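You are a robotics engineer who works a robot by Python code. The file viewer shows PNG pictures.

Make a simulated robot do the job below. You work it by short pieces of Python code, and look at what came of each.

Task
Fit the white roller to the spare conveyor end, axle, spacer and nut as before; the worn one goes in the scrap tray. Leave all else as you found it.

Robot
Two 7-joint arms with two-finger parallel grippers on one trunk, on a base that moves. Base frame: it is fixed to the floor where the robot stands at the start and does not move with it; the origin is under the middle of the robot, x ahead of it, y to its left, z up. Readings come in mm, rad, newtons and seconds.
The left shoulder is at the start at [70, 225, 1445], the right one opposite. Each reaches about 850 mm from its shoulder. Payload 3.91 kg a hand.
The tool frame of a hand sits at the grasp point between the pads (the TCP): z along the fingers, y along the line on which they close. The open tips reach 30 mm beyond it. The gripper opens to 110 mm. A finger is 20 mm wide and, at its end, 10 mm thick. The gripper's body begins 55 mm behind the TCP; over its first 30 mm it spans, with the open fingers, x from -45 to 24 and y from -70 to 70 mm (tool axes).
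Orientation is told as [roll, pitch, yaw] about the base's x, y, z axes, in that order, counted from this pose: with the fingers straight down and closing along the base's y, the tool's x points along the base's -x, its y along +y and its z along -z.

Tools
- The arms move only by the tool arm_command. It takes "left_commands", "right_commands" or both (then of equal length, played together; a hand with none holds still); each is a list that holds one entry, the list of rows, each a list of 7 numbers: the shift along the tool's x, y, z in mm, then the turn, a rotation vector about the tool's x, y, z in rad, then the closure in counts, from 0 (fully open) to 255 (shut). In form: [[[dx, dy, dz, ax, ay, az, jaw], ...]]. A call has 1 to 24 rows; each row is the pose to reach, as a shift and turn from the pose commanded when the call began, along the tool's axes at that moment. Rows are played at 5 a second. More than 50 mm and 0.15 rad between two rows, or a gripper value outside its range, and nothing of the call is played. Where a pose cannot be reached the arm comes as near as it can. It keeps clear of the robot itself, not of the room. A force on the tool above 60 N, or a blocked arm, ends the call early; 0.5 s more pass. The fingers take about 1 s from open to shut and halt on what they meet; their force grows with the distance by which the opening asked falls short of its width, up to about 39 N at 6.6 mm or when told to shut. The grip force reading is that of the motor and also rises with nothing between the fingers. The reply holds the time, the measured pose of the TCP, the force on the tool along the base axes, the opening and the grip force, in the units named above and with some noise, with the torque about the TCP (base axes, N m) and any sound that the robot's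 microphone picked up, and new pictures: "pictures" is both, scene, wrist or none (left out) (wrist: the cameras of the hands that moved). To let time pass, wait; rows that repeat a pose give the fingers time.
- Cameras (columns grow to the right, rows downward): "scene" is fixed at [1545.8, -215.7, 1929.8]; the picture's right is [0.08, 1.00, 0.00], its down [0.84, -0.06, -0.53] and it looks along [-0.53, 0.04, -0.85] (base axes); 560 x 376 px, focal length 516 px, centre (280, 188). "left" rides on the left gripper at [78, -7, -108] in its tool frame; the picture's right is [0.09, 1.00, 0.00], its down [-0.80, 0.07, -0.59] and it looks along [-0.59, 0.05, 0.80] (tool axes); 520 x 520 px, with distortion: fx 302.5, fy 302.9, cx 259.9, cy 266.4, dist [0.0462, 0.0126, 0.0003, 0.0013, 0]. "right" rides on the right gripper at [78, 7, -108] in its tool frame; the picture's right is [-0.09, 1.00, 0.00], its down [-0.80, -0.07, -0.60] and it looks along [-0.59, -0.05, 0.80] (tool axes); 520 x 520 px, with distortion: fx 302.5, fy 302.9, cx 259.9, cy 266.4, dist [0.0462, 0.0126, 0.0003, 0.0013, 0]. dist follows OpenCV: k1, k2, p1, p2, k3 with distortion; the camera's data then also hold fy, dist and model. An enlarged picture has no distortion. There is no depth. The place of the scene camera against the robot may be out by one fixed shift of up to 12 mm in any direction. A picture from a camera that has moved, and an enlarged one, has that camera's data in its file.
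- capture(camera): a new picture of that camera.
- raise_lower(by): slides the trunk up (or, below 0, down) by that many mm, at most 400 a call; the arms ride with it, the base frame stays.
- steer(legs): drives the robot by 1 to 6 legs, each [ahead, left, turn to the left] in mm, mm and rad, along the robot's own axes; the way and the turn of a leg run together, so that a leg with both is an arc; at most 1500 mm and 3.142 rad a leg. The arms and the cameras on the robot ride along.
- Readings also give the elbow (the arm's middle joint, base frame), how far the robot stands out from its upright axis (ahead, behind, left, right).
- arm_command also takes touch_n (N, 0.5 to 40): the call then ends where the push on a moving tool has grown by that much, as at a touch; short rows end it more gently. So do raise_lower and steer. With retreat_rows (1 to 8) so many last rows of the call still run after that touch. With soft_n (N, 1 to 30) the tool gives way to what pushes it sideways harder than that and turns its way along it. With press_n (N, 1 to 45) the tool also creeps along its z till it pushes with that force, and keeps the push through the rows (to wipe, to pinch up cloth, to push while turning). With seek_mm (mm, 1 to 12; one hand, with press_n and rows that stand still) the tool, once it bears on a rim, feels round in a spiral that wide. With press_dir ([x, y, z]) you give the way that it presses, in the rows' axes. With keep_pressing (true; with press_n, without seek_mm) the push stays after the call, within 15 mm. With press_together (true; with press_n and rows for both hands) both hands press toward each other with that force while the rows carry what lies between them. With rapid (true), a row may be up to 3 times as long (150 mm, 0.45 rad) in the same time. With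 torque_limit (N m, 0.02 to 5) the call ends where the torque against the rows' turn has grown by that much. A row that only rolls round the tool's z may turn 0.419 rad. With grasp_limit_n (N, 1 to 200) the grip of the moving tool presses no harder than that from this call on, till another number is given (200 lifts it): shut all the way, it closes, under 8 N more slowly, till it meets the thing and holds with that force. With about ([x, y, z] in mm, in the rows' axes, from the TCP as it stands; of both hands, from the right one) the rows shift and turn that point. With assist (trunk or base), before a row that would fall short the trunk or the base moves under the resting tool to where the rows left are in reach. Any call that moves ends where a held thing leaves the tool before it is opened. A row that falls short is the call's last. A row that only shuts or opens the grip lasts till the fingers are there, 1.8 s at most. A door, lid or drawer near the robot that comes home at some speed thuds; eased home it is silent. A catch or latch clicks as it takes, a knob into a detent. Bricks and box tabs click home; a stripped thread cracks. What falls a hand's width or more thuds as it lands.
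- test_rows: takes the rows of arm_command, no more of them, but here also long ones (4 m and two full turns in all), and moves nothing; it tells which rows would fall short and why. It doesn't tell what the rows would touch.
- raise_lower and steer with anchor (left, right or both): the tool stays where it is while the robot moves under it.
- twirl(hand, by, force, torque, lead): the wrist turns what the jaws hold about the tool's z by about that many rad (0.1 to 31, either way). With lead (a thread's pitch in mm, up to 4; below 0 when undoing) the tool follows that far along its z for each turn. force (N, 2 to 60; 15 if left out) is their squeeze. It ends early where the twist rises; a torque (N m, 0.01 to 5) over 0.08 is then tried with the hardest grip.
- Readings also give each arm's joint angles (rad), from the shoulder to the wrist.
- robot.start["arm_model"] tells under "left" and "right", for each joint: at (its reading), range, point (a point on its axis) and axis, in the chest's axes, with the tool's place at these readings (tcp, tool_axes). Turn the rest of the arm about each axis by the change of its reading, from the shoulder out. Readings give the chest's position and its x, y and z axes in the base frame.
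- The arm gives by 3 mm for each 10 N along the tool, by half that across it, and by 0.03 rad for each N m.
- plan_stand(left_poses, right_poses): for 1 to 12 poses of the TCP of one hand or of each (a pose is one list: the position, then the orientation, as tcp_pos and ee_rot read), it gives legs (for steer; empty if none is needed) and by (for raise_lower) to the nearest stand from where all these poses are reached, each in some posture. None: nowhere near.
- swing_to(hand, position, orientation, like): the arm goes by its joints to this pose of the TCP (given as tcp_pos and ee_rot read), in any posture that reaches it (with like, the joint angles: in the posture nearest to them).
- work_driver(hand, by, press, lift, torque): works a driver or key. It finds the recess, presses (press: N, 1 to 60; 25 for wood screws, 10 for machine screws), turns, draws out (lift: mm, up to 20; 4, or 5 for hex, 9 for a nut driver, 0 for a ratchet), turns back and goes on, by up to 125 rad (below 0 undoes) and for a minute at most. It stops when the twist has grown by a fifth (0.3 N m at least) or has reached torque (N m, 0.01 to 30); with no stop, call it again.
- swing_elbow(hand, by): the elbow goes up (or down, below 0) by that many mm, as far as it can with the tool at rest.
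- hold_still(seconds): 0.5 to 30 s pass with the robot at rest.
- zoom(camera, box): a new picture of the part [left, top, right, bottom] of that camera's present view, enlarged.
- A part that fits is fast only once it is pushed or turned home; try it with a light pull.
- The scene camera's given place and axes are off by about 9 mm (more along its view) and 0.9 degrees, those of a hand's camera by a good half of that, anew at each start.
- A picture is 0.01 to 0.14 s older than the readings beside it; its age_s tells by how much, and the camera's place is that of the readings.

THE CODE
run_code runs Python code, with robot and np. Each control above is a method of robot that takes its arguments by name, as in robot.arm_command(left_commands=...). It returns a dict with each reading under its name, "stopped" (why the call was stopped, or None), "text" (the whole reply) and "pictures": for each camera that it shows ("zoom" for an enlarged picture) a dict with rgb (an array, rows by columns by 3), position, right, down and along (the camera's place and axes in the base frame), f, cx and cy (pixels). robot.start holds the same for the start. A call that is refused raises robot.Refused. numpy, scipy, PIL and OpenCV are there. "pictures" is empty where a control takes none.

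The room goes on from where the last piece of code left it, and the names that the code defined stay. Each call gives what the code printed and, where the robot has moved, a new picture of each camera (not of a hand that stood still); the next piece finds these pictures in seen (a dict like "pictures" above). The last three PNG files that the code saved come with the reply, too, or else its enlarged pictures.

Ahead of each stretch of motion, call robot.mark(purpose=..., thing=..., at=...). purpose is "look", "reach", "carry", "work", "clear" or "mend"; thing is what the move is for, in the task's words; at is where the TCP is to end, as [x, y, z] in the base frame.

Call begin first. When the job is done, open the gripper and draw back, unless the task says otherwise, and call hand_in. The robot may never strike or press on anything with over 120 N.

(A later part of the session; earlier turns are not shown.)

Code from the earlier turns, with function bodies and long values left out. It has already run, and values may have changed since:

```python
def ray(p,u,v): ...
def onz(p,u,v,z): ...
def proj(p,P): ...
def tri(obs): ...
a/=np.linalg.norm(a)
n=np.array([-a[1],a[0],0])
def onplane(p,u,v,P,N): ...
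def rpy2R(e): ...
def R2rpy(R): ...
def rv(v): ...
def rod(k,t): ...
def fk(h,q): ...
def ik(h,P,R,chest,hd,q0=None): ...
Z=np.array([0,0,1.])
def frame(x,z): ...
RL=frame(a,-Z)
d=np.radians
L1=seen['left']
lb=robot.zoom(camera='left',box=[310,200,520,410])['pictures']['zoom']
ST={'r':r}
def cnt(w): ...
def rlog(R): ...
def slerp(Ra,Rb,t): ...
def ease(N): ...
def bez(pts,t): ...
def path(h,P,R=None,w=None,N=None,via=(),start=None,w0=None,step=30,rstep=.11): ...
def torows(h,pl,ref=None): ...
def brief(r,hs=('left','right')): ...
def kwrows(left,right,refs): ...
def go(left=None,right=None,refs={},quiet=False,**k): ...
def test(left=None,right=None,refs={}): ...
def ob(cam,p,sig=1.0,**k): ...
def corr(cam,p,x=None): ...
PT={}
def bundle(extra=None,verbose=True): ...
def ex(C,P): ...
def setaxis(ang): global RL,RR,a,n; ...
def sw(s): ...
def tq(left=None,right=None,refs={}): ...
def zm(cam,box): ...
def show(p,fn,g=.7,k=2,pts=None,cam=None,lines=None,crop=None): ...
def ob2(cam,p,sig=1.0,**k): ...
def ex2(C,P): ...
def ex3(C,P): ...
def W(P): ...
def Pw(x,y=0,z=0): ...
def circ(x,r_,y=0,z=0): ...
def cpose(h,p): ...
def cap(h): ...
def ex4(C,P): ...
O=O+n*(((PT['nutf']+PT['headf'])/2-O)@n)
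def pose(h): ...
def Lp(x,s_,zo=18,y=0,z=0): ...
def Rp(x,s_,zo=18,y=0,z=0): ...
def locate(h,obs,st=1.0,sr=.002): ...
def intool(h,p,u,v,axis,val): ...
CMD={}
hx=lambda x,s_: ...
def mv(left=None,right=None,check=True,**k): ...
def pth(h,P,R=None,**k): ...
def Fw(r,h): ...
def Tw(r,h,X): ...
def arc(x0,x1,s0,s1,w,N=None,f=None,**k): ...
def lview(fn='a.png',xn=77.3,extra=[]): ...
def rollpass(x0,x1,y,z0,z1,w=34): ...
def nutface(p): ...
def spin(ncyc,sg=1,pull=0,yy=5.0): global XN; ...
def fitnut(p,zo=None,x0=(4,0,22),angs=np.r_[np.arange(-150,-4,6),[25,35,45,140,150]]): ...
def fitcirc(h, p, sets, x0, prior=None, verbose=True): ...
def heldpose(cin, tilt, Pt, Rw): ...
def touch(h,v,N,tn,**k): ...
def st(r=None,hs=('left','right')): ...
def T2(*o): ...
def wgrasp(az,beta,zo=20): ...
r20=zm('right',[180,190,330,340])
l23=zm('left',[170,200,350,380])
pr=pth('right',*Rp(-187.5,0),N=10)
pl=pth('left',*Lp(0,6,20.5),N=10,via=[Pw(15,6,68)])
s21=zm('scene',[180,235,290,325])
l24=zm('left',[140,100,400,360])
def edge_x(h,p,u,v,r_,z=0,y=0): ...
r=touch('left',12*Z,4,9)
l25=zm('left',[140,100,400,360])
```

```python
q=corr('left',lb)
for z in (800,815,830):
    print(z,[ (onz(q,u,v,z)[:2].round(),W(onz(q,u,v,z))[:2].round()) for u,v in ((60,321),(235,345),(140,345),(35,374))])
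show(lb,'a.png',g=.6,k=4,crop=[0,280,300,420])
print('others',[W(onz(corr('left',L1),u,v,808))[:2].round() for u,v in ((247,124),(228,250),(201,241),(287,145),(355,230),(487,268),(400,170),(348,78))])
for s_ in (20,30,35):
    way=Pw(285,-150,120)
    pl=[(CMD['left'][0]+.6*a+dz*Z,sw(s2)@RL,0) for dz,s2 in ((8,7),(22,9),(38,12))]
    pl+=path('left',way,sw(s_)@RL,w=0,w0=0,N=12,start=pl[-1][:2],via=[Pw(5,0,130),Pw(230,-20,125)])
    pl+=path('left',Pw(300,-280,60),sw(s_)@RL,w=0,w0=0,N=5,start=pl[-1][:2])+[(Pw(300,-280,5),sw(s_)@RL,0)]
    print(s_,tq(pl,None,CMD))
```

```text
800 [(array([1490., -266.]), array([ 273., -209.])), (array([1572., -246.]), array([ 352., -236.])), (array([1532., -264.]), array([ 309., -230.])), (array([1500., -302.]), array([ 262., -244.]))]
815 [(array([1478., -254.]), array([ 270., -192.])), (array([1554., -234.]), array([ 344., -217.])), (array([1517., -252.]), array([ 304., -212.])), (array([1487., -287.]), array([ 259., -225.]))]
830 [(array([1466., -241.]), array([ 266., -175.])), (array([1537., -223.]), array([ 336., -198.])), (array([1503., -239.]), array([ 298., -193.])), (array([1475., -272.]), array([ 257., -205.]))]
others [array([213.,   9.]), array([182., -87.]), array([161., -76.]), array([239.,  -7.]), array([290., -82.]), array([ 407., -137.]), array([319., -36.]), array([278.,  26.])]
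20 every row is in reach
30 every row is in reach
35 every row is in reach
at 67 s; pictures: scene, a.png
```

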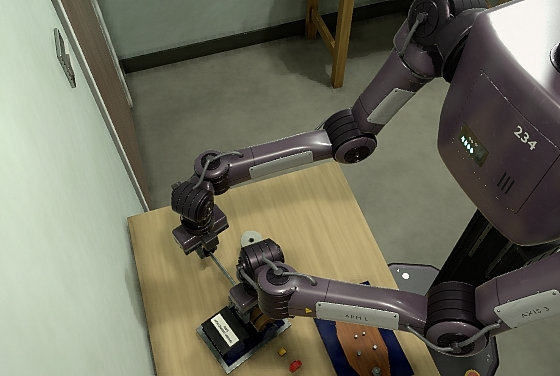

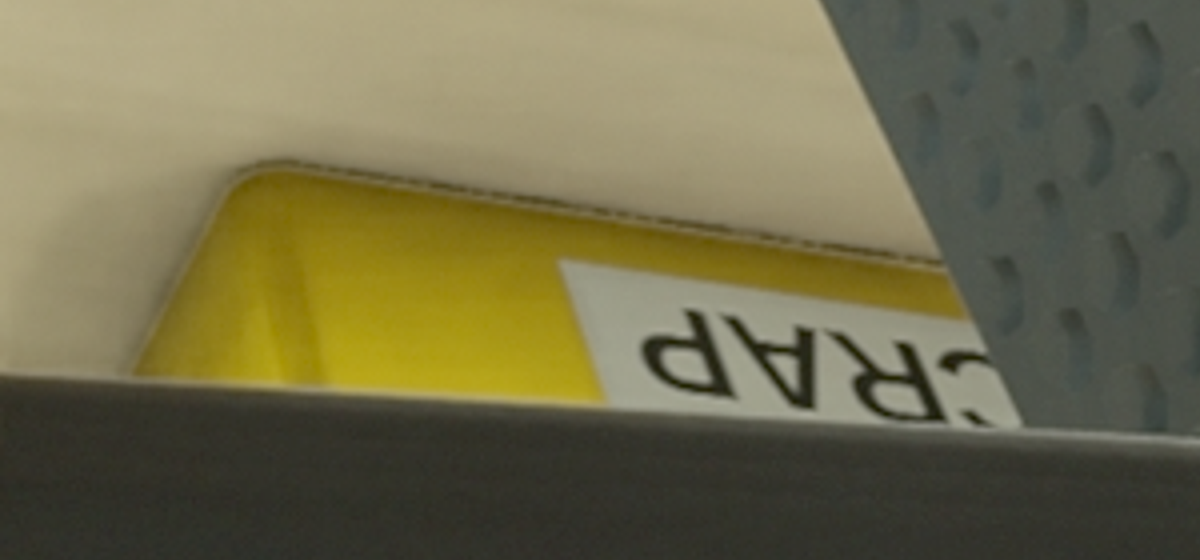

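```python
ta=np.array([np.cos(d(13.7)),np.sin(d(13.7)),0]);tn=np.array([-ta[1],ta[0],0])
def RT(s_): return rod(ta,-d(s_))@frame(ta,-Z)
TC=np.array([1579,-301,800.5])
way=TC+95*tn-10*ta+165*Z
pl=[(CMD['left'][0]+.6*a+dz*Z,sw(s2)@RL,0) for dz,s2 in ((7,7),(20,9),(37,12))]
p2=path('left',way,RT(27),w=0,w0=0,N=17,start=pl[-1][:2],via=[Pw(5,0,135),Pw(230,-60,130)])
pl+=p2
print([np.round(W(P)) for P,_,_ in pl])
robot.mark(purpose='carry',thing='worn roller',at=(TC+50*Z).tolist())
r=mv(pl,quiet=True);st();print(r['left_joint angles'])
L26=cap('left');show(L26,'a.png');s26=zm('scene',[195,245,315,376]);s26b=zm('scene',[228,278,268,312]);show(s26b,'b.png',g=.45);show(s26,'c.png',g=.6)
```

```text
[array([ 1.,  2., 39.]), array([ 1.,  2., 52.]), array([ 1.,  2., 69.]), array([ 2.,  2., 76.]), array([ 5.,  1., 83.]), array([13., -2., 91.]), array([24., -5., 99.]), array([ 41., -11., 107.]), array([ 62., -18., 113.]), array([ 87., -28., 118.]), array([116., -40., 122.]), array([148., -54., 124.]), array([181., -70., 125.]), array([214., -88., 126.]), array([ 245., -107.,  125.]), array([ 274., -126.,  124.]), array([ 299., -145.,  123.]), array([ 321., -164.,  121.]), array([ 338., -180.,  120.]), array([ 350., -194.,  119.])]
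  l t72.1 at [ 350.5 -193.7  119.1] dcam [-1.6 -1.7 -2. ] dread [-1.8 -0.5 -1.8] rot [-0.001  0.007  0.001] F [ 0.1  0.9 -0.9]  T [-0.03 -0.    0.  ] w 49.1 g 39.3
  r t72.1 at [-187.5   -0.    18. ] dcam [-0.9 -1.6  0.2] dread [ 0.6 -0.8  0.1] rot [0.008 0.002 0.003] F [-0.5  1.9 -0.4]  T [-0.01  0.03  0.22] w 23.3 g 39.2
[0.435, 0.492, -0.154, 1.374, -1.065, -0.946, -0.503]
at 72 s; pictures: scene, left, a.png, b.png, c.png
```

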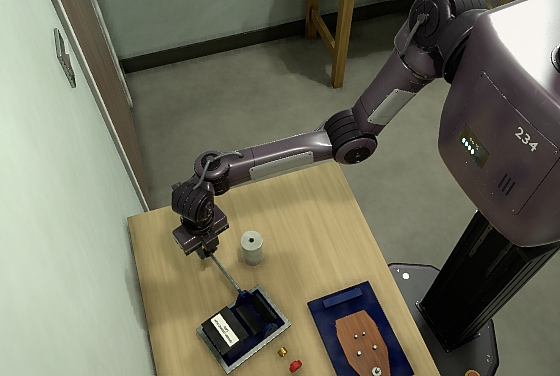

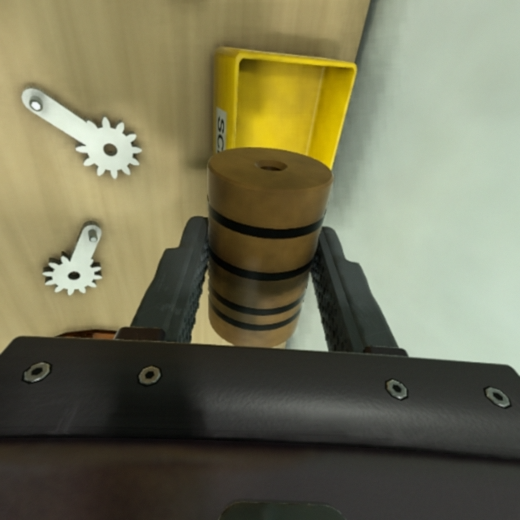

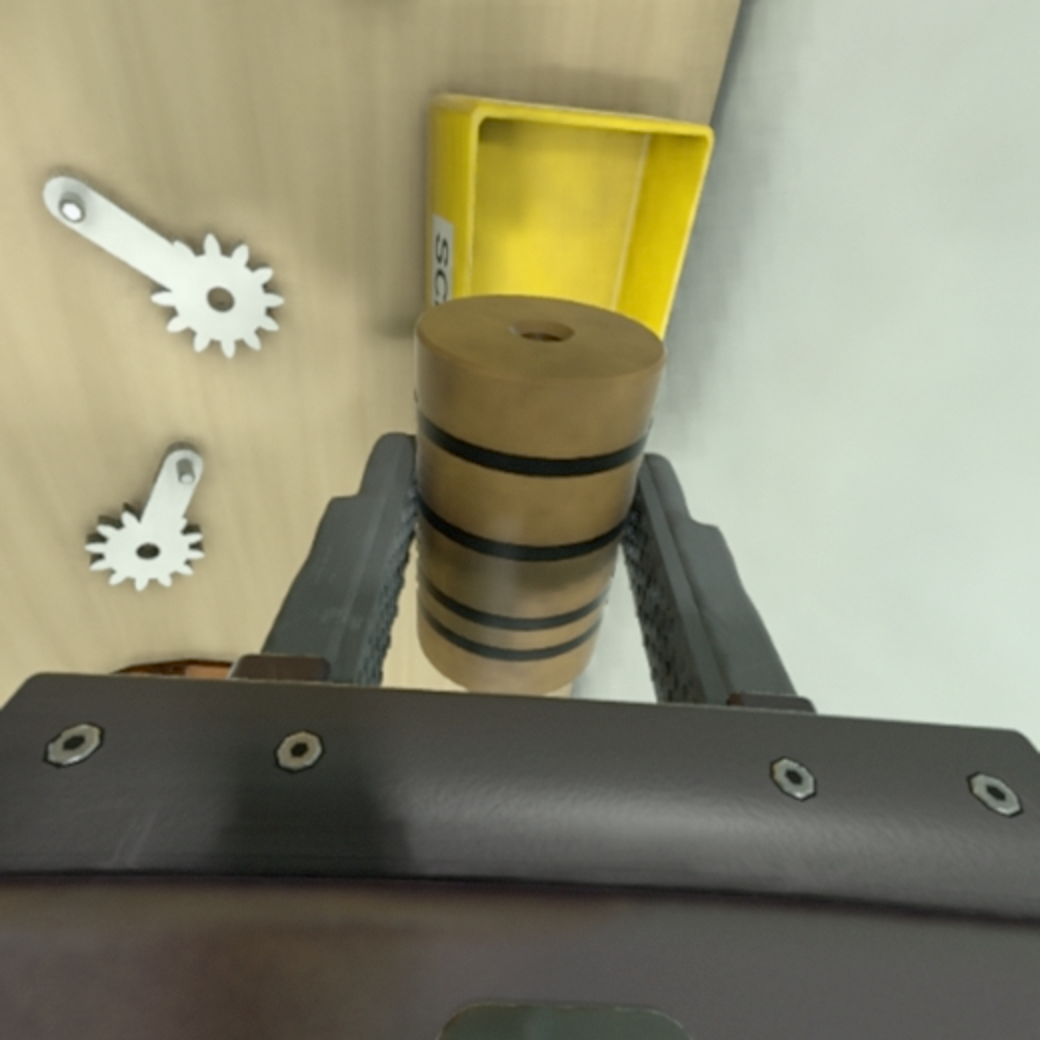

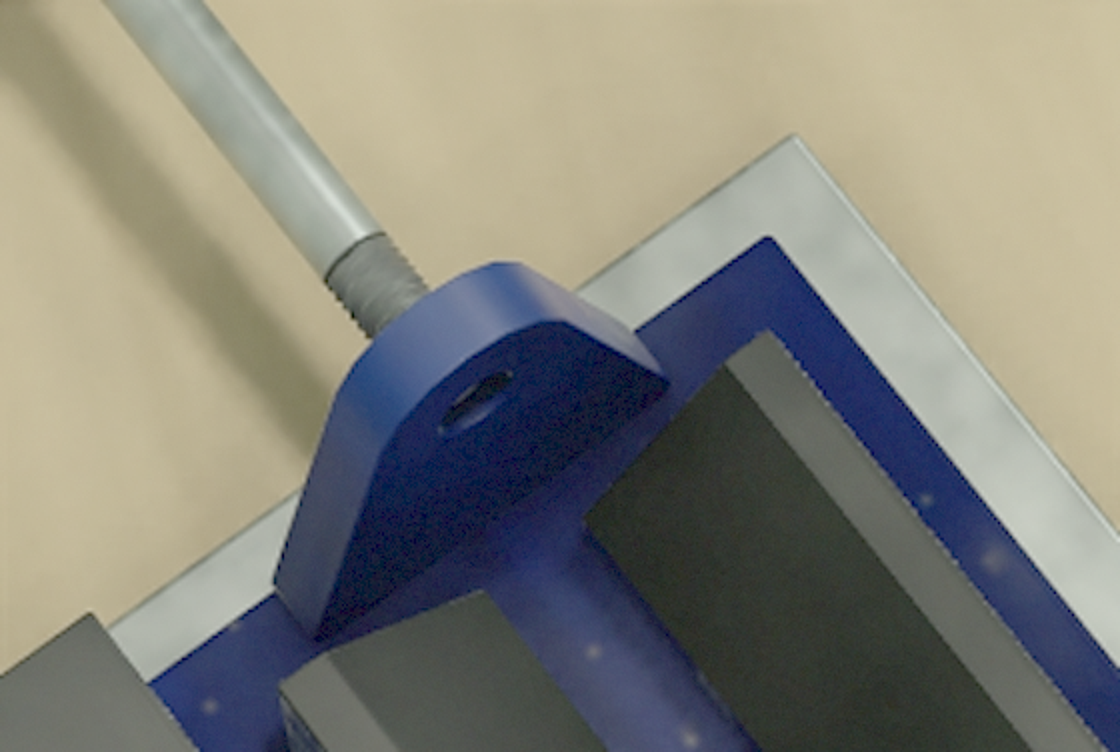

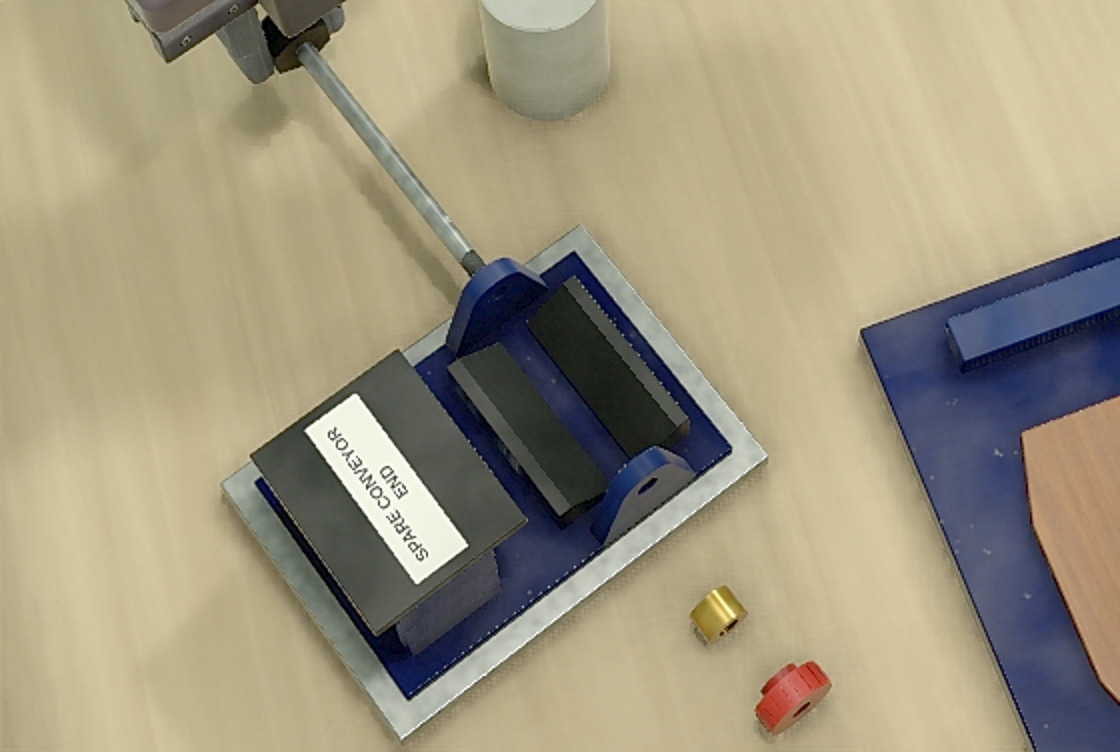

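```python
l26=zm('left',[195,25,375,205]);show(l26,'a.png',g=1.3)
q=corr('left',L26)
def TW(P): P=P-TC;return np.array([P@ta,P@tn,P[2]]).round(1)
B=onz(q,428/2,200/2,800.5);print('near bottom',TW(onz(q,430/2,100/2,800.5)),TW(B),TW(onz(q,426/2,300/2,800.5)),'end',TW(onz(q,445/2,93/2,800.5)))
T=onplane(q,468/2,200/2,B,tn);print('near top',TW(T))
print('far top',TW(onz(q,714/2,135/2,T[2])),TW(onz(q,668/2,335/2,T[2])),'floor far',TW(onz(q,645/2,135/2,803)),TW(onz(q,615/2,305/2,803)))
print('table edge',TW(onz(q,742/2,2,800.5)),TW(onz(q,713/2,110/2,800.5)))
```

```text
near bottom [57.2 51.2  0. ] [27.1 51.9  0. ] [-9.3 52.7  0. ] end [59.5 45.6  0. ]
near top [33.6 51.9 36.6]
far top [ 56.1 -48.4  36.6] [-18.8 -51.   36.6] floor far [ 52.5 -42.7   2.5] [-15.3 -44.2   2.5]
table edge [ 95.  -79.5   0. ] [ 62.5 -78.3   0. ]
at 72 s; pictures: a.png
```

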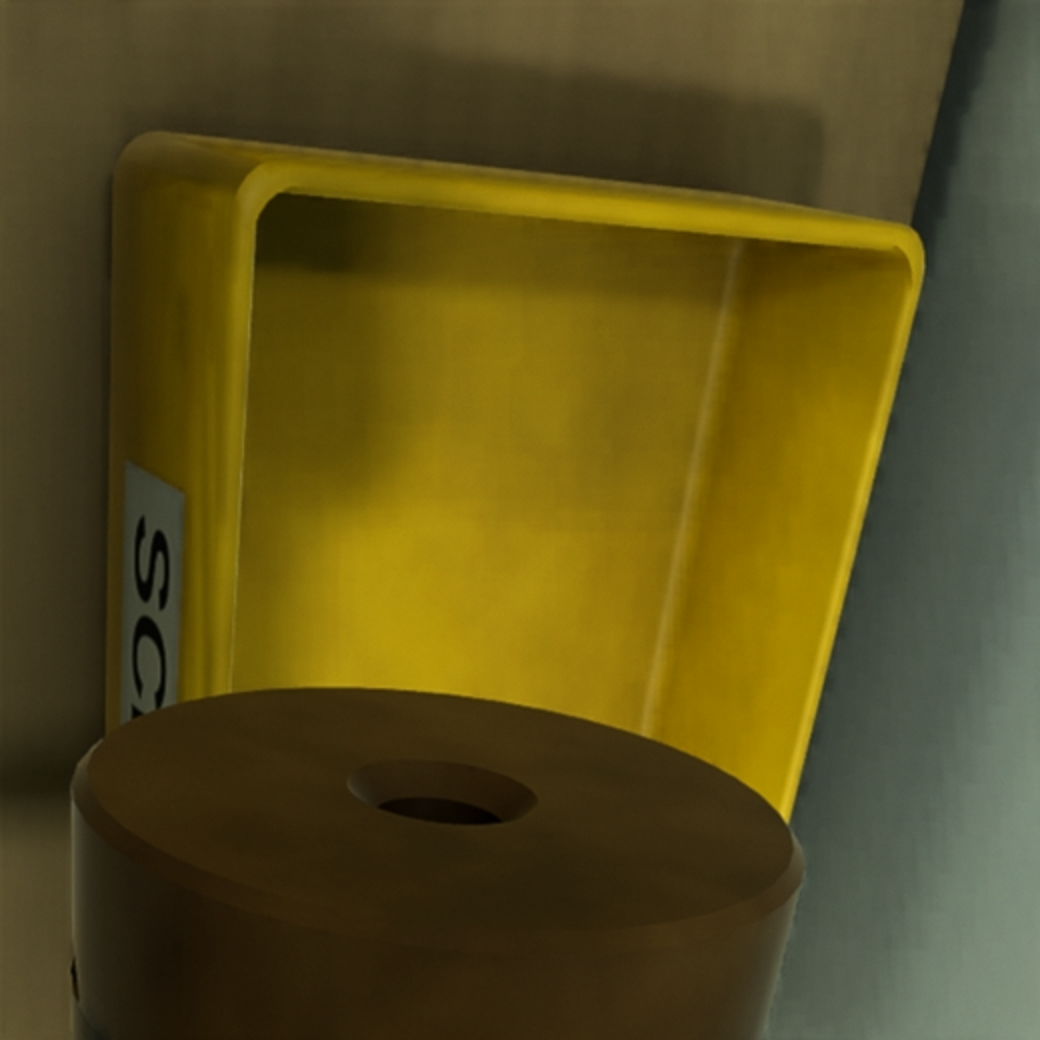

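```python
for s_ in (12,16,20,24):
    Rr=RT(s_);Cc=TC-10*ta-(2.5 if s_<18 else 3.5)*tn+36*Z;Pt=Cc-21*Rr[:,2]
    pl=pth('left',Pt,Rr,N=9,via=[Pt+75*Z+5*tn])
    t=tq(pl+[(Pt-12*Z,Rr,0)],None,CMD);print(s_,t[:160])
    if 'every row' in t: break
robot.mark(purpose='carry',thing='worn roller',at=(Pt-8*Z).tolist())
r=mv(pl,quiet=True);st();print(r['chest position'])
L27=cap('left');show(L27,'a.png')
r=touch('left',-13*Z,6,3);st()
```

```text
12 left hand would fall short: row 8, 9, 10 (row 8: the arm is stretched; short by 6.0 mm and 0.017 rad; the last pose is in reach with the trunk moved by -50.0 mm
16 left hand would fall short: row 9, 10 (row 9: the arm is stretched; short by 7.0 mm and 0.0 rad; the last pose is in reach with the trunk moved by -150.0 mm; wi
20 every row is in reach
  l t74.5 at [ 320.1 -279.8    9.8] dcam [-3.3 -4.4 -0.6] dread [-3.5 -4.5  0.6] rot [-0.011  0.005  0.001] F [ 0.9 -0.7  4.1]  T [-0.18  0.12  0.  ] w 49.1 g 39.2
  r t74.5 at [-187.5   -0.    18. ] dcam [-1.3 -0.3  0.8] dread [ 0.6 -0.5  0.3] rot [0.008 0.003 0.002] F [ 0.   0.2 -0.5]  T [ 0.04  0.05 -0.02] w 23.3 g 39.0
[1058.6, 254.2, 1357.3]
stopped: stopped in row 3 (left hand): the force on the tool changed by as much as was asked; the commanded pose now lies on the row's line, as far along as the tool got moved [-0.118 -3.201 -0.195]
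  l t75.6 at [ 320.1 -279.8    9.6] dcam [-2.6 -8.1 -0.7] dread [-4.4 -7.1  0.7] rot [-0.02   0.006 -0.004] F [1.  0.9 3. ]  T [-0.08  0.07 -0.04] w 49.1 g 38.6
  r t75.6 at [-187.5   -0.    18. ] dcam [-1.5 -0.5  0.9] dread [ 0.4 -0.7  0.3] rot [0.009 0.004 0.003] F [ 0.1  0.9 -0.3]  T [0.02 0.04 0.02] w 23.3 g 38.8
   >> stopped in row 3 (left hand): the force on the tool changed by as much as was asked; the commanded pose now lies on the row's line, as far along as the tool got
at 76 s; pictures: scene, left, a.png
```

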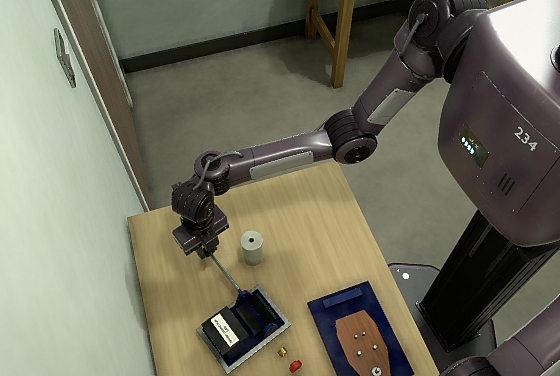

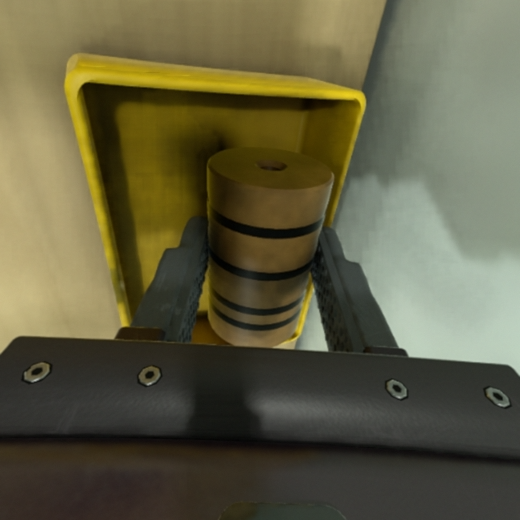

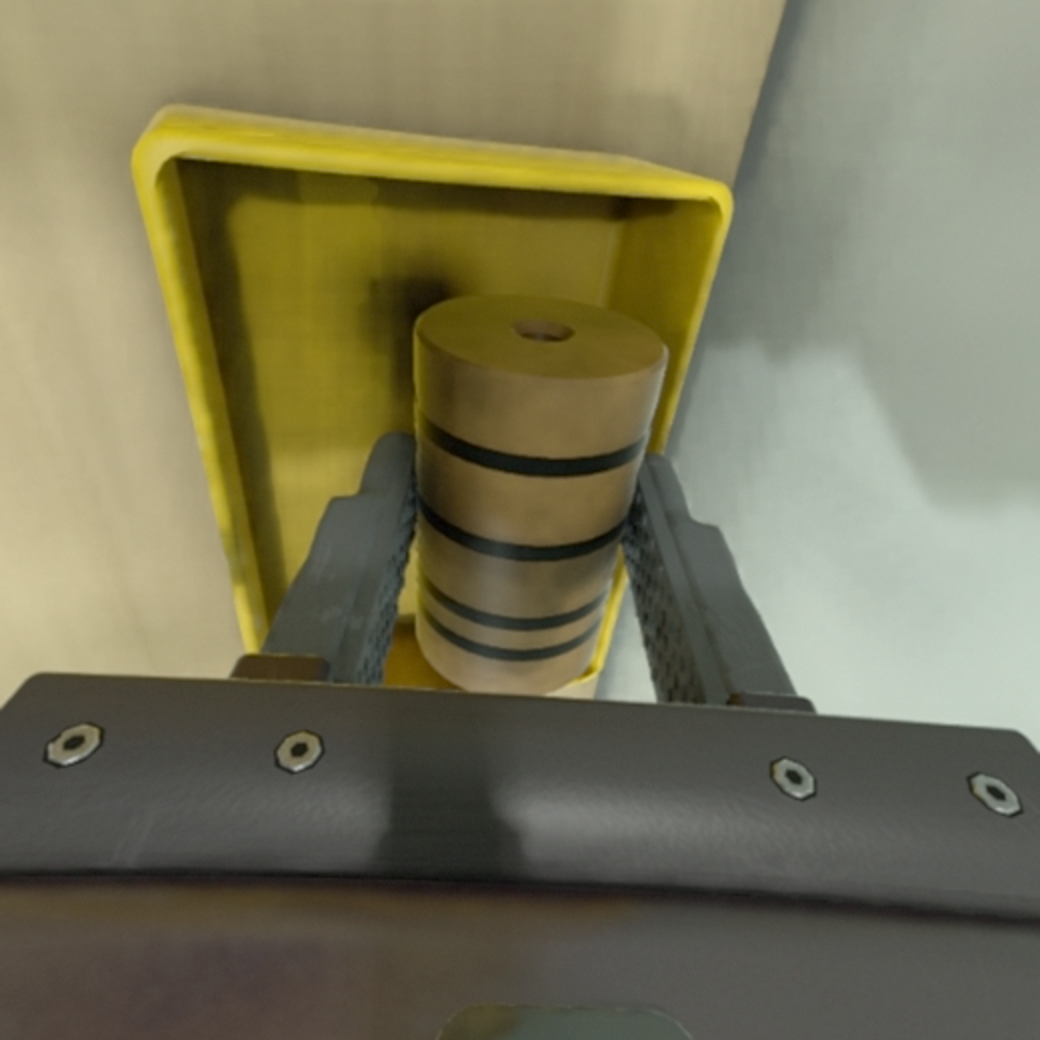

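```python
L28=cap('left')
for nm,o in (('near in',[(L26,481,120),(L27,165,160)]),('far in',[(L26,709,137),(L27,718,203)])):
    X,e=tri([(corr('left',p),u/2,v/2) for p,u,v in o]);print(nm,TW(X),e)
for p,k in ((L27,2),):
    q=corr('left',p)
    for hgt in (38,42,46): print(hgt,[TW(onz(q,u/k,v/k,800.5+hgt)) for u,v in ((158,190),(255,640),(720,220),(598,665),(400,178),(585,680))])
P,R=pose('left');print(TW(P+21*R[:,2]),TW(np.array(r['left_tcp_pos'])+21*R[:,2]),'far tip',TW(P+30*R[:,2]+35*R[:,1]),'near step',TW(P+3*R[:,2]-39.5*R[:,1]),r['left_joint angles'])
```

```text
near in [54.7 50.7 41.7] [0.9183536910054224, 0.9183536910053786]
far in [ 57.4 -13.3  72.8] [0.39305169552140634, 0.3930516955215172]
38 [array([49.7, 52.6, 38. ]), array([-38.3,  54.1,  38. ]), array([ 49.3, -42.3,  38. ]), array([-77.8, -40.9,  38. ]), array([53.4, 19.5, 38. ]), array([-83.8, -37.3,  38. ])]
42 [array([50.4, 52.3, 42. ]), array([-34.4,  53.7,  42. ]), array([ 50. , -39.1,  42. ]), array([-72.4, -37.7,  42. ]), array([53.9, 20.4, 42. ]), array([-78.2, -34.3,  42. ])]
46 [array([51.1, 51.9, 46. ]), array([-30.5,  53.3,  46. ]), array([ 50.6, -35.9,  46. ]), array([-67. , -34.6,  46. ]), array([54.4, 21.3, 46. ]), array([-72.5, -31.3,  46. ])]
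[ -9.8 -12.4  35.2] [-11.8 -12.1  36.6] far tip [ -9.9 -48.3  39.5] near step [-9.6 30.9 37.7] [0.998, 0.155, -0.213, 0.126, -0.384, -0.684, -1.351]
at 76 s; pictures: none, as the robot has not moved
```

```python
def sync(h):
    P,R=pose(h);CMD[h]=((P+np.array(ST['r'][h+'_tcp_pos']))/2,R)
sync('left');P,R=CMD['left']
robot.mark(purpose='mend',thing='worn roller',at=(P+12*tn-8*Z).tolist())
r=mv([(P+2.5*Z+2*tn,R,0),(P+2.5*Z+8*tn,R,0),(P+11.5*tn,R,0),(P+11.5*tn-3*Z,R,0)],quiet=True);st(hs=['left'])
robot.mark(purpose='carry',thing='worn roller',at=(P+12*tn-8*Z).tolist())
r=touch('left',-9*Z,5,3);st(hs=['left'])
P,R=pose('left');print(TW(P+21*R[:,2]),TW(np.array(r['left_tcp_pos'])+21*R[:,2]),r['left_joint angles'],r['chest position'])
```

```text
l t76.8 at [ 320.4 -276.6    6.6] dcam [ 1.2  2.5 -1.9] dread [-0.7  2.6 -0.8] rot [ 0.007 -0.001  0.003] F [-0.3 -0.5 -0.8]  T [ 0.04 -0.03 -0.01] w 49.1 g 39.0
stopped: stopped in row 5 (left hand): the force on the tool changed by as much as was asked; the commanded pose now lies on the row's line, as far along as the tool got moved [ 0.412 -1.127 -3.545]
  l t78.3 at [ 320.4 -276.6    3. ] dcam [ 1.1  2.1 -1.2] dread [ 0.3  0.8 -1.6] rot [ 0.006 -0.001  0.002] F [ 0.1  1.  -0.8]  T [-0.02 -0.02  0.02] w 49.1 g 39.1
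   >> stopped in row 5 (left hand): the force on the tool changed by as much as was asked; the commanded pose now lies on the row's line, as far along as the tool got
[-10.4   1.7  28.2] [-10.8   0.2  27.8] [0.871, 0.208, -0.279, 0.347, -0.485, -0.73, -1.19] [1058.9, 252.8, 1357.8]
at 78 s; pictures: scene, left
```

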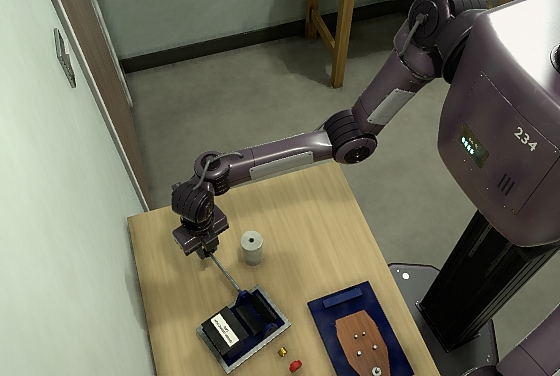

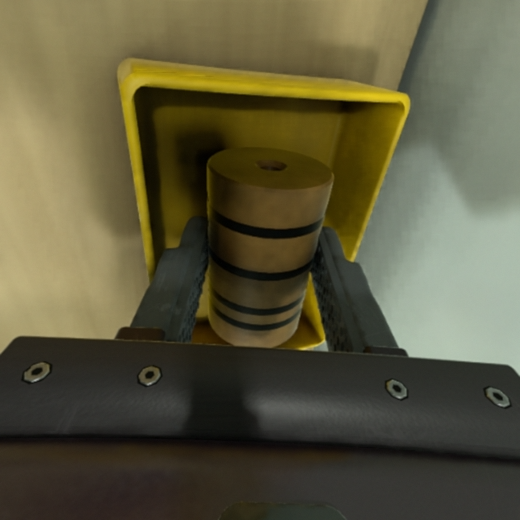

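```python
sync('left');P,R=CMD['left']
robot.mark(purpose='clear',thing='worn roller',at=(P-90*R[:,2]).tolist())
pl=[(P,R,55),(P-5*R[:,2],R,55),(P-17*R[:,2],R,55),(P-36*R[:,2]+2*Z,R,56),(P-60*R[:,2]+5*Z,R,60),(P-80*R[:,2]+8*Z-5*ta,R,62)]
r=mv(pl,quiet=True);st();L29=cap('left');show(L29,'a.png',k=1)
sync('left')
PW,RW=wgrasp(-142,60,21.5);PRE=PW-65*RW[:,2]+5*Z
pl=pth('left',PRE,RW,w=74,N=22,via=[Pw(200,20,130),Pw(20,150,115)])
print([np.round(W(P)) for P,_,_ in pl])
print(tq(pl+[(PW-30*RW[:,2],RW,74),(PW,RW,74)],None,CMD))
print(max(np.linalg.norm(rlog(A[1].T@B[1])) for A,B in zip(pl,pl[1:])))
```

```text
l t80.6 at [ 325.9 -246.7   84.4] dcam [2.  3.8 0.2] dread [ 0.2  3.7 -0.1] rot [-0.002 -0.003  0.001] F [ 0.9 -0.   0.1]  T [ 0.03 -0.01 -0.02] w 62.0 g 0.1
  r t80.6 at [-187.5   -0.    18. ] dcam [-0.9 -1.   1.2] dread [ 0.8 -0.9  0.2] rot [0.008 0.002 0.002] F [0.4 0.8 0. ]  T [ 0.   -0.    0.07] w 23.3 g 39.5
[array([ 317., -223.,   88.]), array([ 305., -199.,   92.]), array([ 290., -173.,   96.]), array([ 273., -144.,  100.]), array([ 254., -114.,  103.]), array([234., -84., 106.]), array([212., -54., 109.]), array([188., -26., 110.]), array([164.,   2., 110.]), array([139.,  27., 110.]), array([115.,  49., 108.]), array([ 90.,  69., 105.]), array([ 67.,  86., 101.]), array([ 44., 100.,  96.]), array([ 23., 112.,  90.]), array([  4., 120.,  84.]), array([-13., 126.,  77.]), array([-29., 129.,  70.]), array([-42., 131.,  63.]), array([-53., 131.,  56.]), array([-62., 130.,  50.]), array([-69., 128.,  44.])]
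every row is in reach
0.12022664030921447
at 81 s; pictures: scene, left, a.png
```

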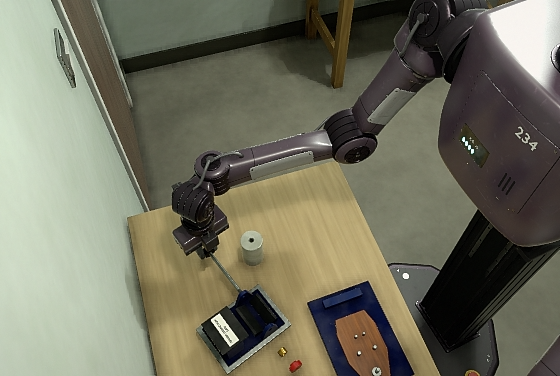

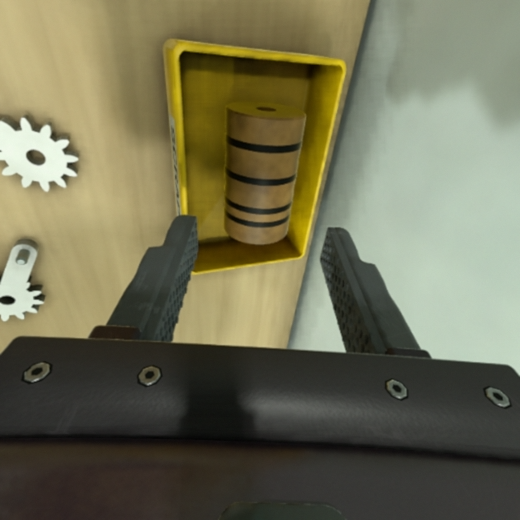

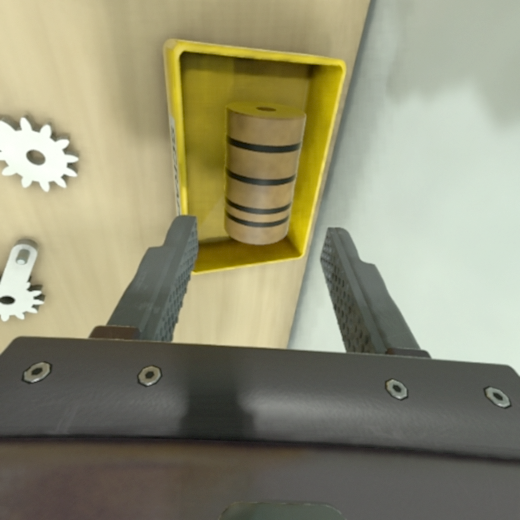

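```python
robot.mark(purpose='reach',thing='white roller',at=PW.tolist())
r=mv(pl,quiet=True);st();print(r['left_joint angles'])
def hcirc(C,r_): return [C+r_*(np.cos(t)*a+np.sin(t)*n) for t in np.linspace(0,2*np.pi,49)]
l30=zm('left',[170,130,370,330]);WT=PT['wtop'];WB=np.r_[WT[:2],800.5]
show(l30,'a.png',cam='left',g=1.2,lines=[hcirc(WT,24),hcirc(WT,6.3),hcirc(WB+Z,25)])
```

```text
l t86.1 at [-69.1 128.4  44.2] dcam [1.7 0.5 2.2] dread [1.7 1.5 3. ] rot [ 0.004  0.006 -0.002] F [-0.   0.1 -0.4]  T [ 0.01  0.02 -0.01] w 71.5 g 0.1
  r t86.1 at [-187.5   -0.    18. ] dcam [-1.2  0.   0.6] dread [-0.5 -1.4 -0.6] rot [0.008 0.002 0.003] F [ 0.6  0.2 -0.3]  T [0.02 0.06 0.02] w 23.3 g 38.9
[1.03, -0.023, -2.309, 1.461, 0.51, -0.902, -1.681]
at 86 s; pictures: scene, left, a.png
```

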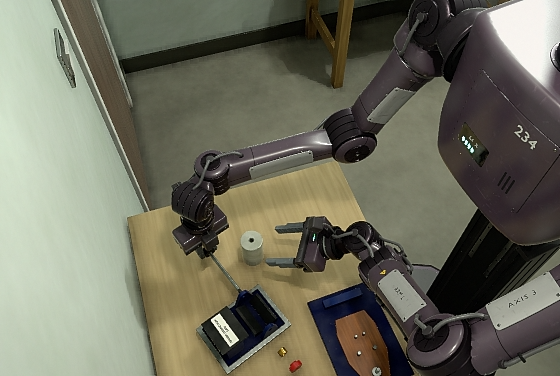

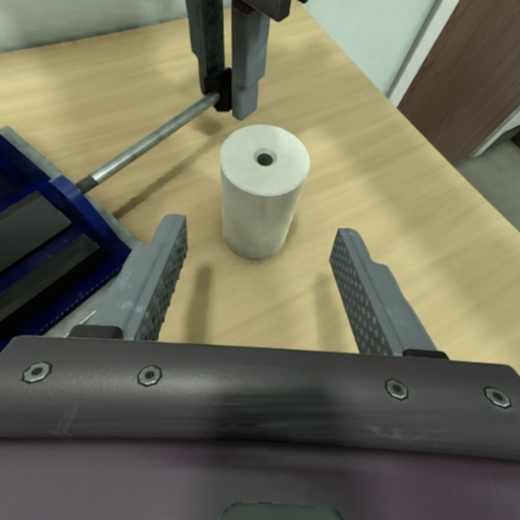

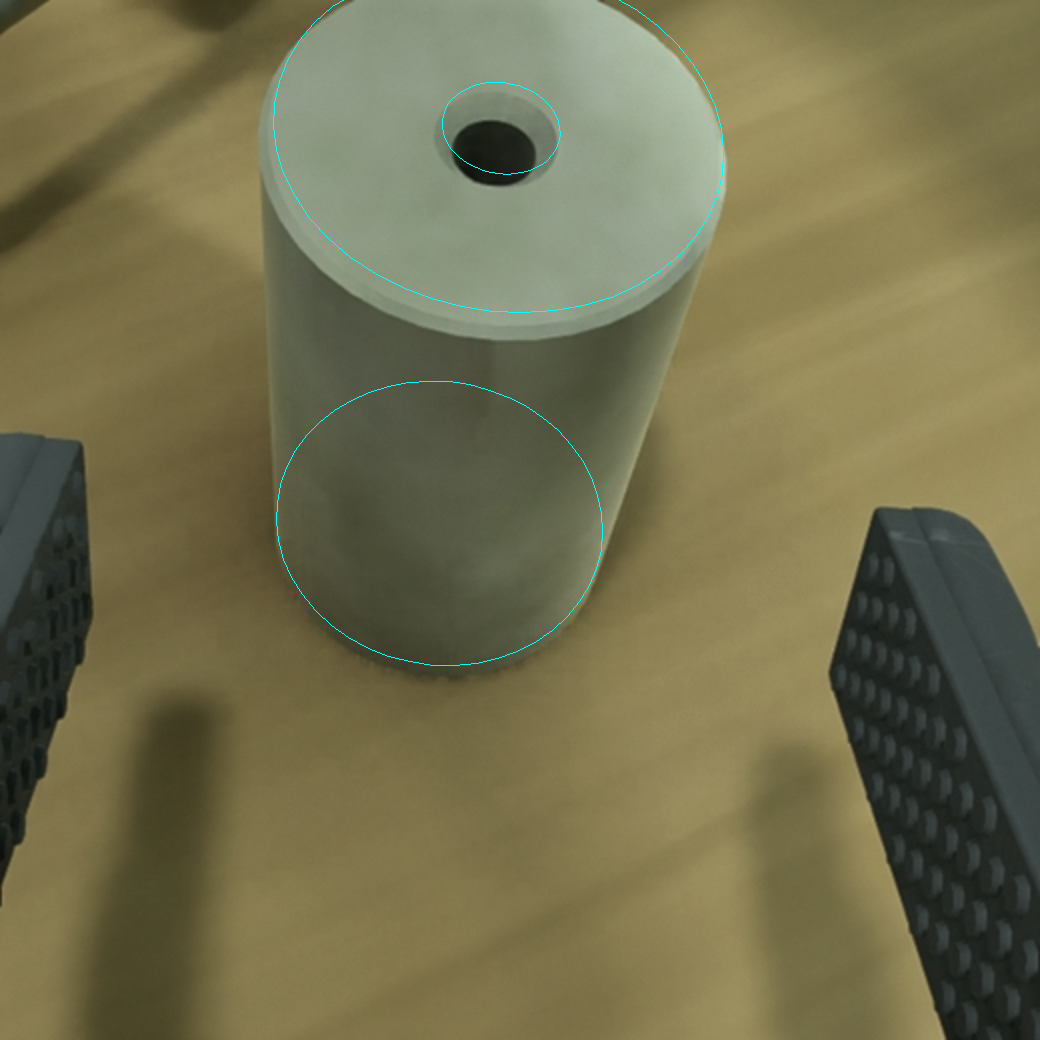

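```python
for Lw in (82,83,84):
    x,rings=fitcirc('left',l30,[(-1,25,[(510,340),(400,318),(620,319),(300,245),(700,255),(259,140),(727,175)]),(0,24,[(510,324),(352,1),(600,1)]),(0,6.6,[(435,135),(560,142),(495,91),(498,186)]),(1-Lw,25,[(445,673),(350,645),(540,645)])],[30,0,70,.52,0],lambda x:[(x[3]-d(30))*300,x[4]*300])
P,R=pose('left');print(W(P+R@x[:3]))
sync('left')
Cn=onz(corr('left',l30),497/2,137.5/2,WT[2]);print(W(Cn))
WC=np.r_[(Cn[:2]+WT[:2])/2,800.5+41]
PW,RW=wgrasp(-142,60,21.5)
robot.mark(purpose='reach',thing='white roller',at=PW.tolist())
pl=pth('left',PW,RW,w=64,N=6)
r=mv(pl,quiet=True);st(hs=['left'])
l31=zm('left',[150,90,390,330]);show(l31,'a.png',cam='left',g=1.2,lines=[hcirc(WC+41.5*Z,24),hcirc(WC+41.5*Z,6.6),hcirc(WC-40*Z,25)])
```

```text
centre [28.67   0.054 70.348] tilt deg [30.003  0.052] rms 0.36
centre [28.552  0.08  70.752] tilt deg [30.145  0.047] rms 0.42
centre [28.436  0.105 71.148] tilt deg [30.286  0.04 ] rms 0.59
[-127.329   82.479   35.666]
[-126.753   82.915   36.49 ]
  l t87.7 at [-112.8   94.1    5.8] dcam [-1.6 -0.2 -0.8] dread [-1.7 -0.9  0.8] rot [-0.002 -0.003 -0.   ] F [ 0.2 -0.4  1.1]  T [ 0.02  0.01 -0.03] w 63.7 g 0.0
at 88 s; pictures: scene, left, a.png
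```

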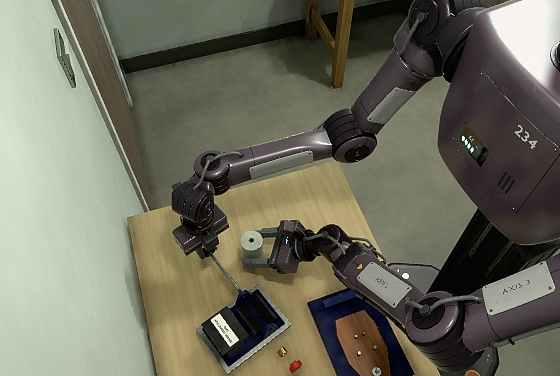

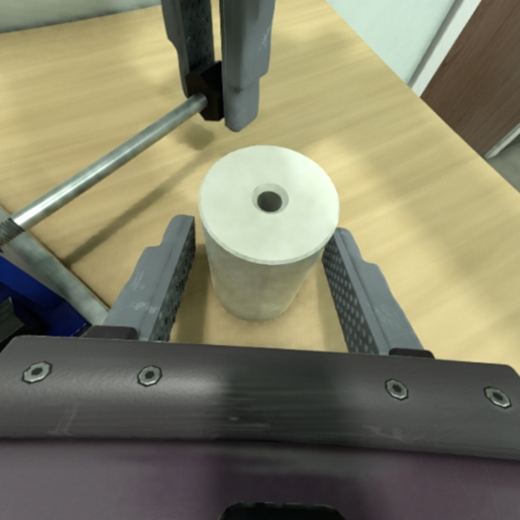

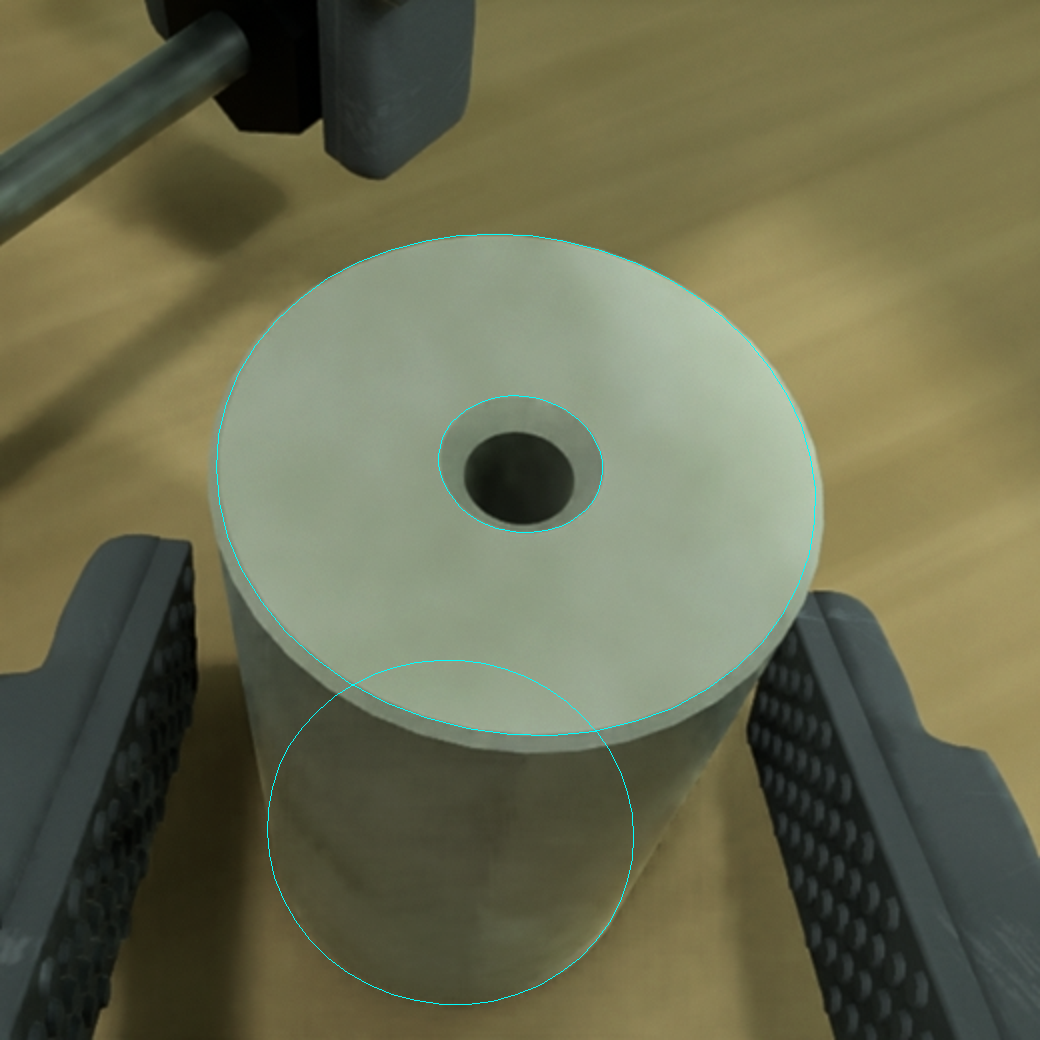

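```python
r=mv([(*CMD['left'],0)],quiet=True);st(hs=['left'])
l32=zm('left',[150,90,390,330])
RC=np.array([0,0,20.5]);RTILT=(d(30),0)
tp=heldpose(RC,RTILT,Pw(0,0,47),sw(2)@RL)
P0=CMD['left'][0]
lift=[(P0+4*Z,CMD['left'][1],0),(P0+14*Z+2*a,CMD['left'][1],0)]
pl=lift+path('left',*tp,w=0,w0=0,N=20,start=lift[-1][:2],via=[P0+85*Z+25*a,tp[0]+45*Z])
print([np.round(W(P+R@RC)) for P,R,_ in pl],max(np.linalg.norm(rlog(A[1].T@B[1])) for A,B in zip(pl,pl[1:])))
t=tq(pl+[(tp[0]-48*Z,tp[1],0)],None,CMD);print(t)
if 'every row' in t and 46<r['left_grip_width']<51:
    robot.mark(purpose='carry',thing='white roller',at=(tp[0]-47*Z).tolist())
    r=mv(pl,quiet=True);st();print(r['left_joint angles'])
    l33=zm('left',[150,50,390,290]);show(l33,'a.png',cam='left',g=.8,lines=[circ(51,12),circ(43,12),circ(51,4.3),circ(41,24,z=47),circ(41,6.6,z=47)])
    s33=zm('scene',[215,255,305,345]);show(s33,'b.png')
```

```text
l t89.0 at [-112.8   94.1    5.8] dcam [-0.8 -1.1 -0. ] dread [-1.5 -1.1  0.8] rot [-0.005 -0.003 -0.   ] F [-0.   0.5 -1.2] ('mean', array([ 0.1, -0.2,  0.1])) T [ 0.02 -0.04  0.02] w 49.1 g 38.7
[array([-127.,   83.,   -0.]), array([-125.,   83.,   10.]), array([-122.,   83.,   15.]), array([-119.,   82.,   22.]), array([-114.,   80.,   29.]), array([-108.,   77.,   36.]), array([-100.,   73.,   44.]), array([-92.,  67.,  51.]), array([-82.,  61.,  57.]), array([-72.,  54.,  62.]), array([-61.,  46.,  66.]), array([-50.,  39.,  69.]), array([-40.,  31.,  71.]), array([-30.,  23.,  72.]), array([-22.,  17.,  71.]), array([-15.,  11.,  69.]), array([-9.,  7., 66.]), array([-5.,  3., 63.]), array([-2.,  1., 59.]), array([-1.,  0., 55.]), array([ 0., -0., 51.]), array([ 0.,  0., 47.])] 0.16548458319366063
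every row is in reach
Traceback (most recent call last):
  File "code53", line 13, in <module>
    r=mv(pl,quiet=True);st();print(r['left_joint angles'])
  File "code25", line 7, in mv
    r=go(left,right,refs=refs,**k)
  File "code8", line 39, in go
    r=robot.arm_command(**kwrows(left,right,refs),**k);ST['r']=r;LOG.append(r['text'])
Refused: row 9 steps farther than a row can; nothing moved
at 89 s; pictures: scene, left, 317_zoom.png
```

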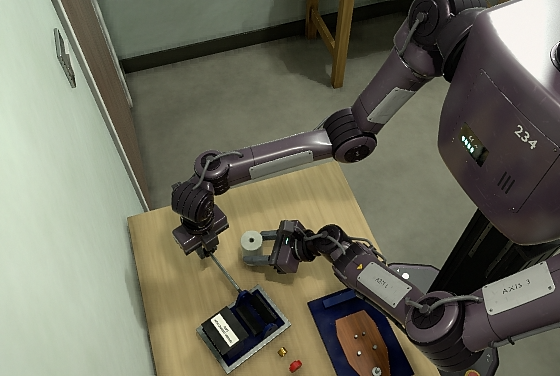

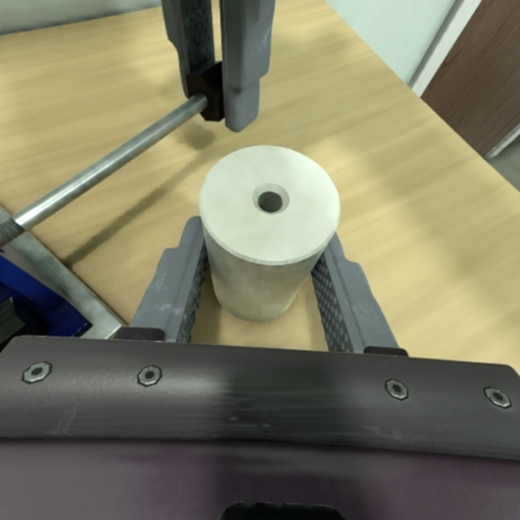

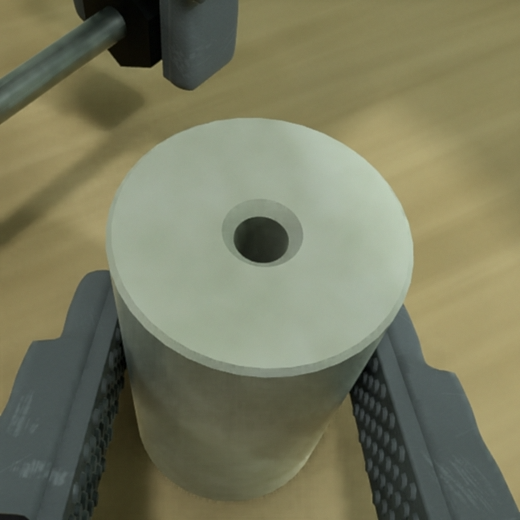

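```python
def ease(N):
    t=np.arange(1,N+1)/N;k=.5 if N<20 else .38;return (1-k)*t+k*(3*t**2-2*t**3)
pl=lift+path('left',*tp,w=0,w0=0,N=22,start=lift[-1][:2],via=[P0+90*Z+25*a,tp[0]+45*Z])
print(max(np.linalg.norm(rlog(A[1].T@B[1])) for A,B in zip(pl,pl[1:])))
robot.mark(purpose='carry',thing='white roller',at=(tp[0]-47*Z).tolist())
r=mv(pl,quiet=True);st();print(r['left_joint angles'])
l33=zm('left',[160,135,370,345]);show(l33,'a.png',cam='left',g=.8,lines=[circ(51,12),circ(43,12),circ(51,4.3),circ(41,24,z=47),circ(41,6.6,z=47)])
s33=zm('scene',[215,255,305,345]);show(s33,'b.png')
```

```text
0.14331703565356643
  l t94.8 at [10.2  0.6 64.7] dcam [-0.7 -0.7  0.3] dread [-1.1 -1.1  1.4] rot [-0.008 -0.006 -0.003] F [ 0.  -0.1 -0.3]  T [-0.01  0.04  0.03] w 49.1 g 39.0
  r t94.8 at [-187.5   -0.    18. ] dcam [-1.3 -0.1  0.8] dread [-0.6 -1.5 -0.4] rot [0.007 0.002 0.004] F [-0.9 -0.5  0.7]  T [-0.01  0.02 -0.01] w 23.3 g 38.7
[0.323, -0.12, -0.335, 1.279, -0.995, -1.08, -0.009]
at 95 s; pictures: scene, left, a.png, b.png
```

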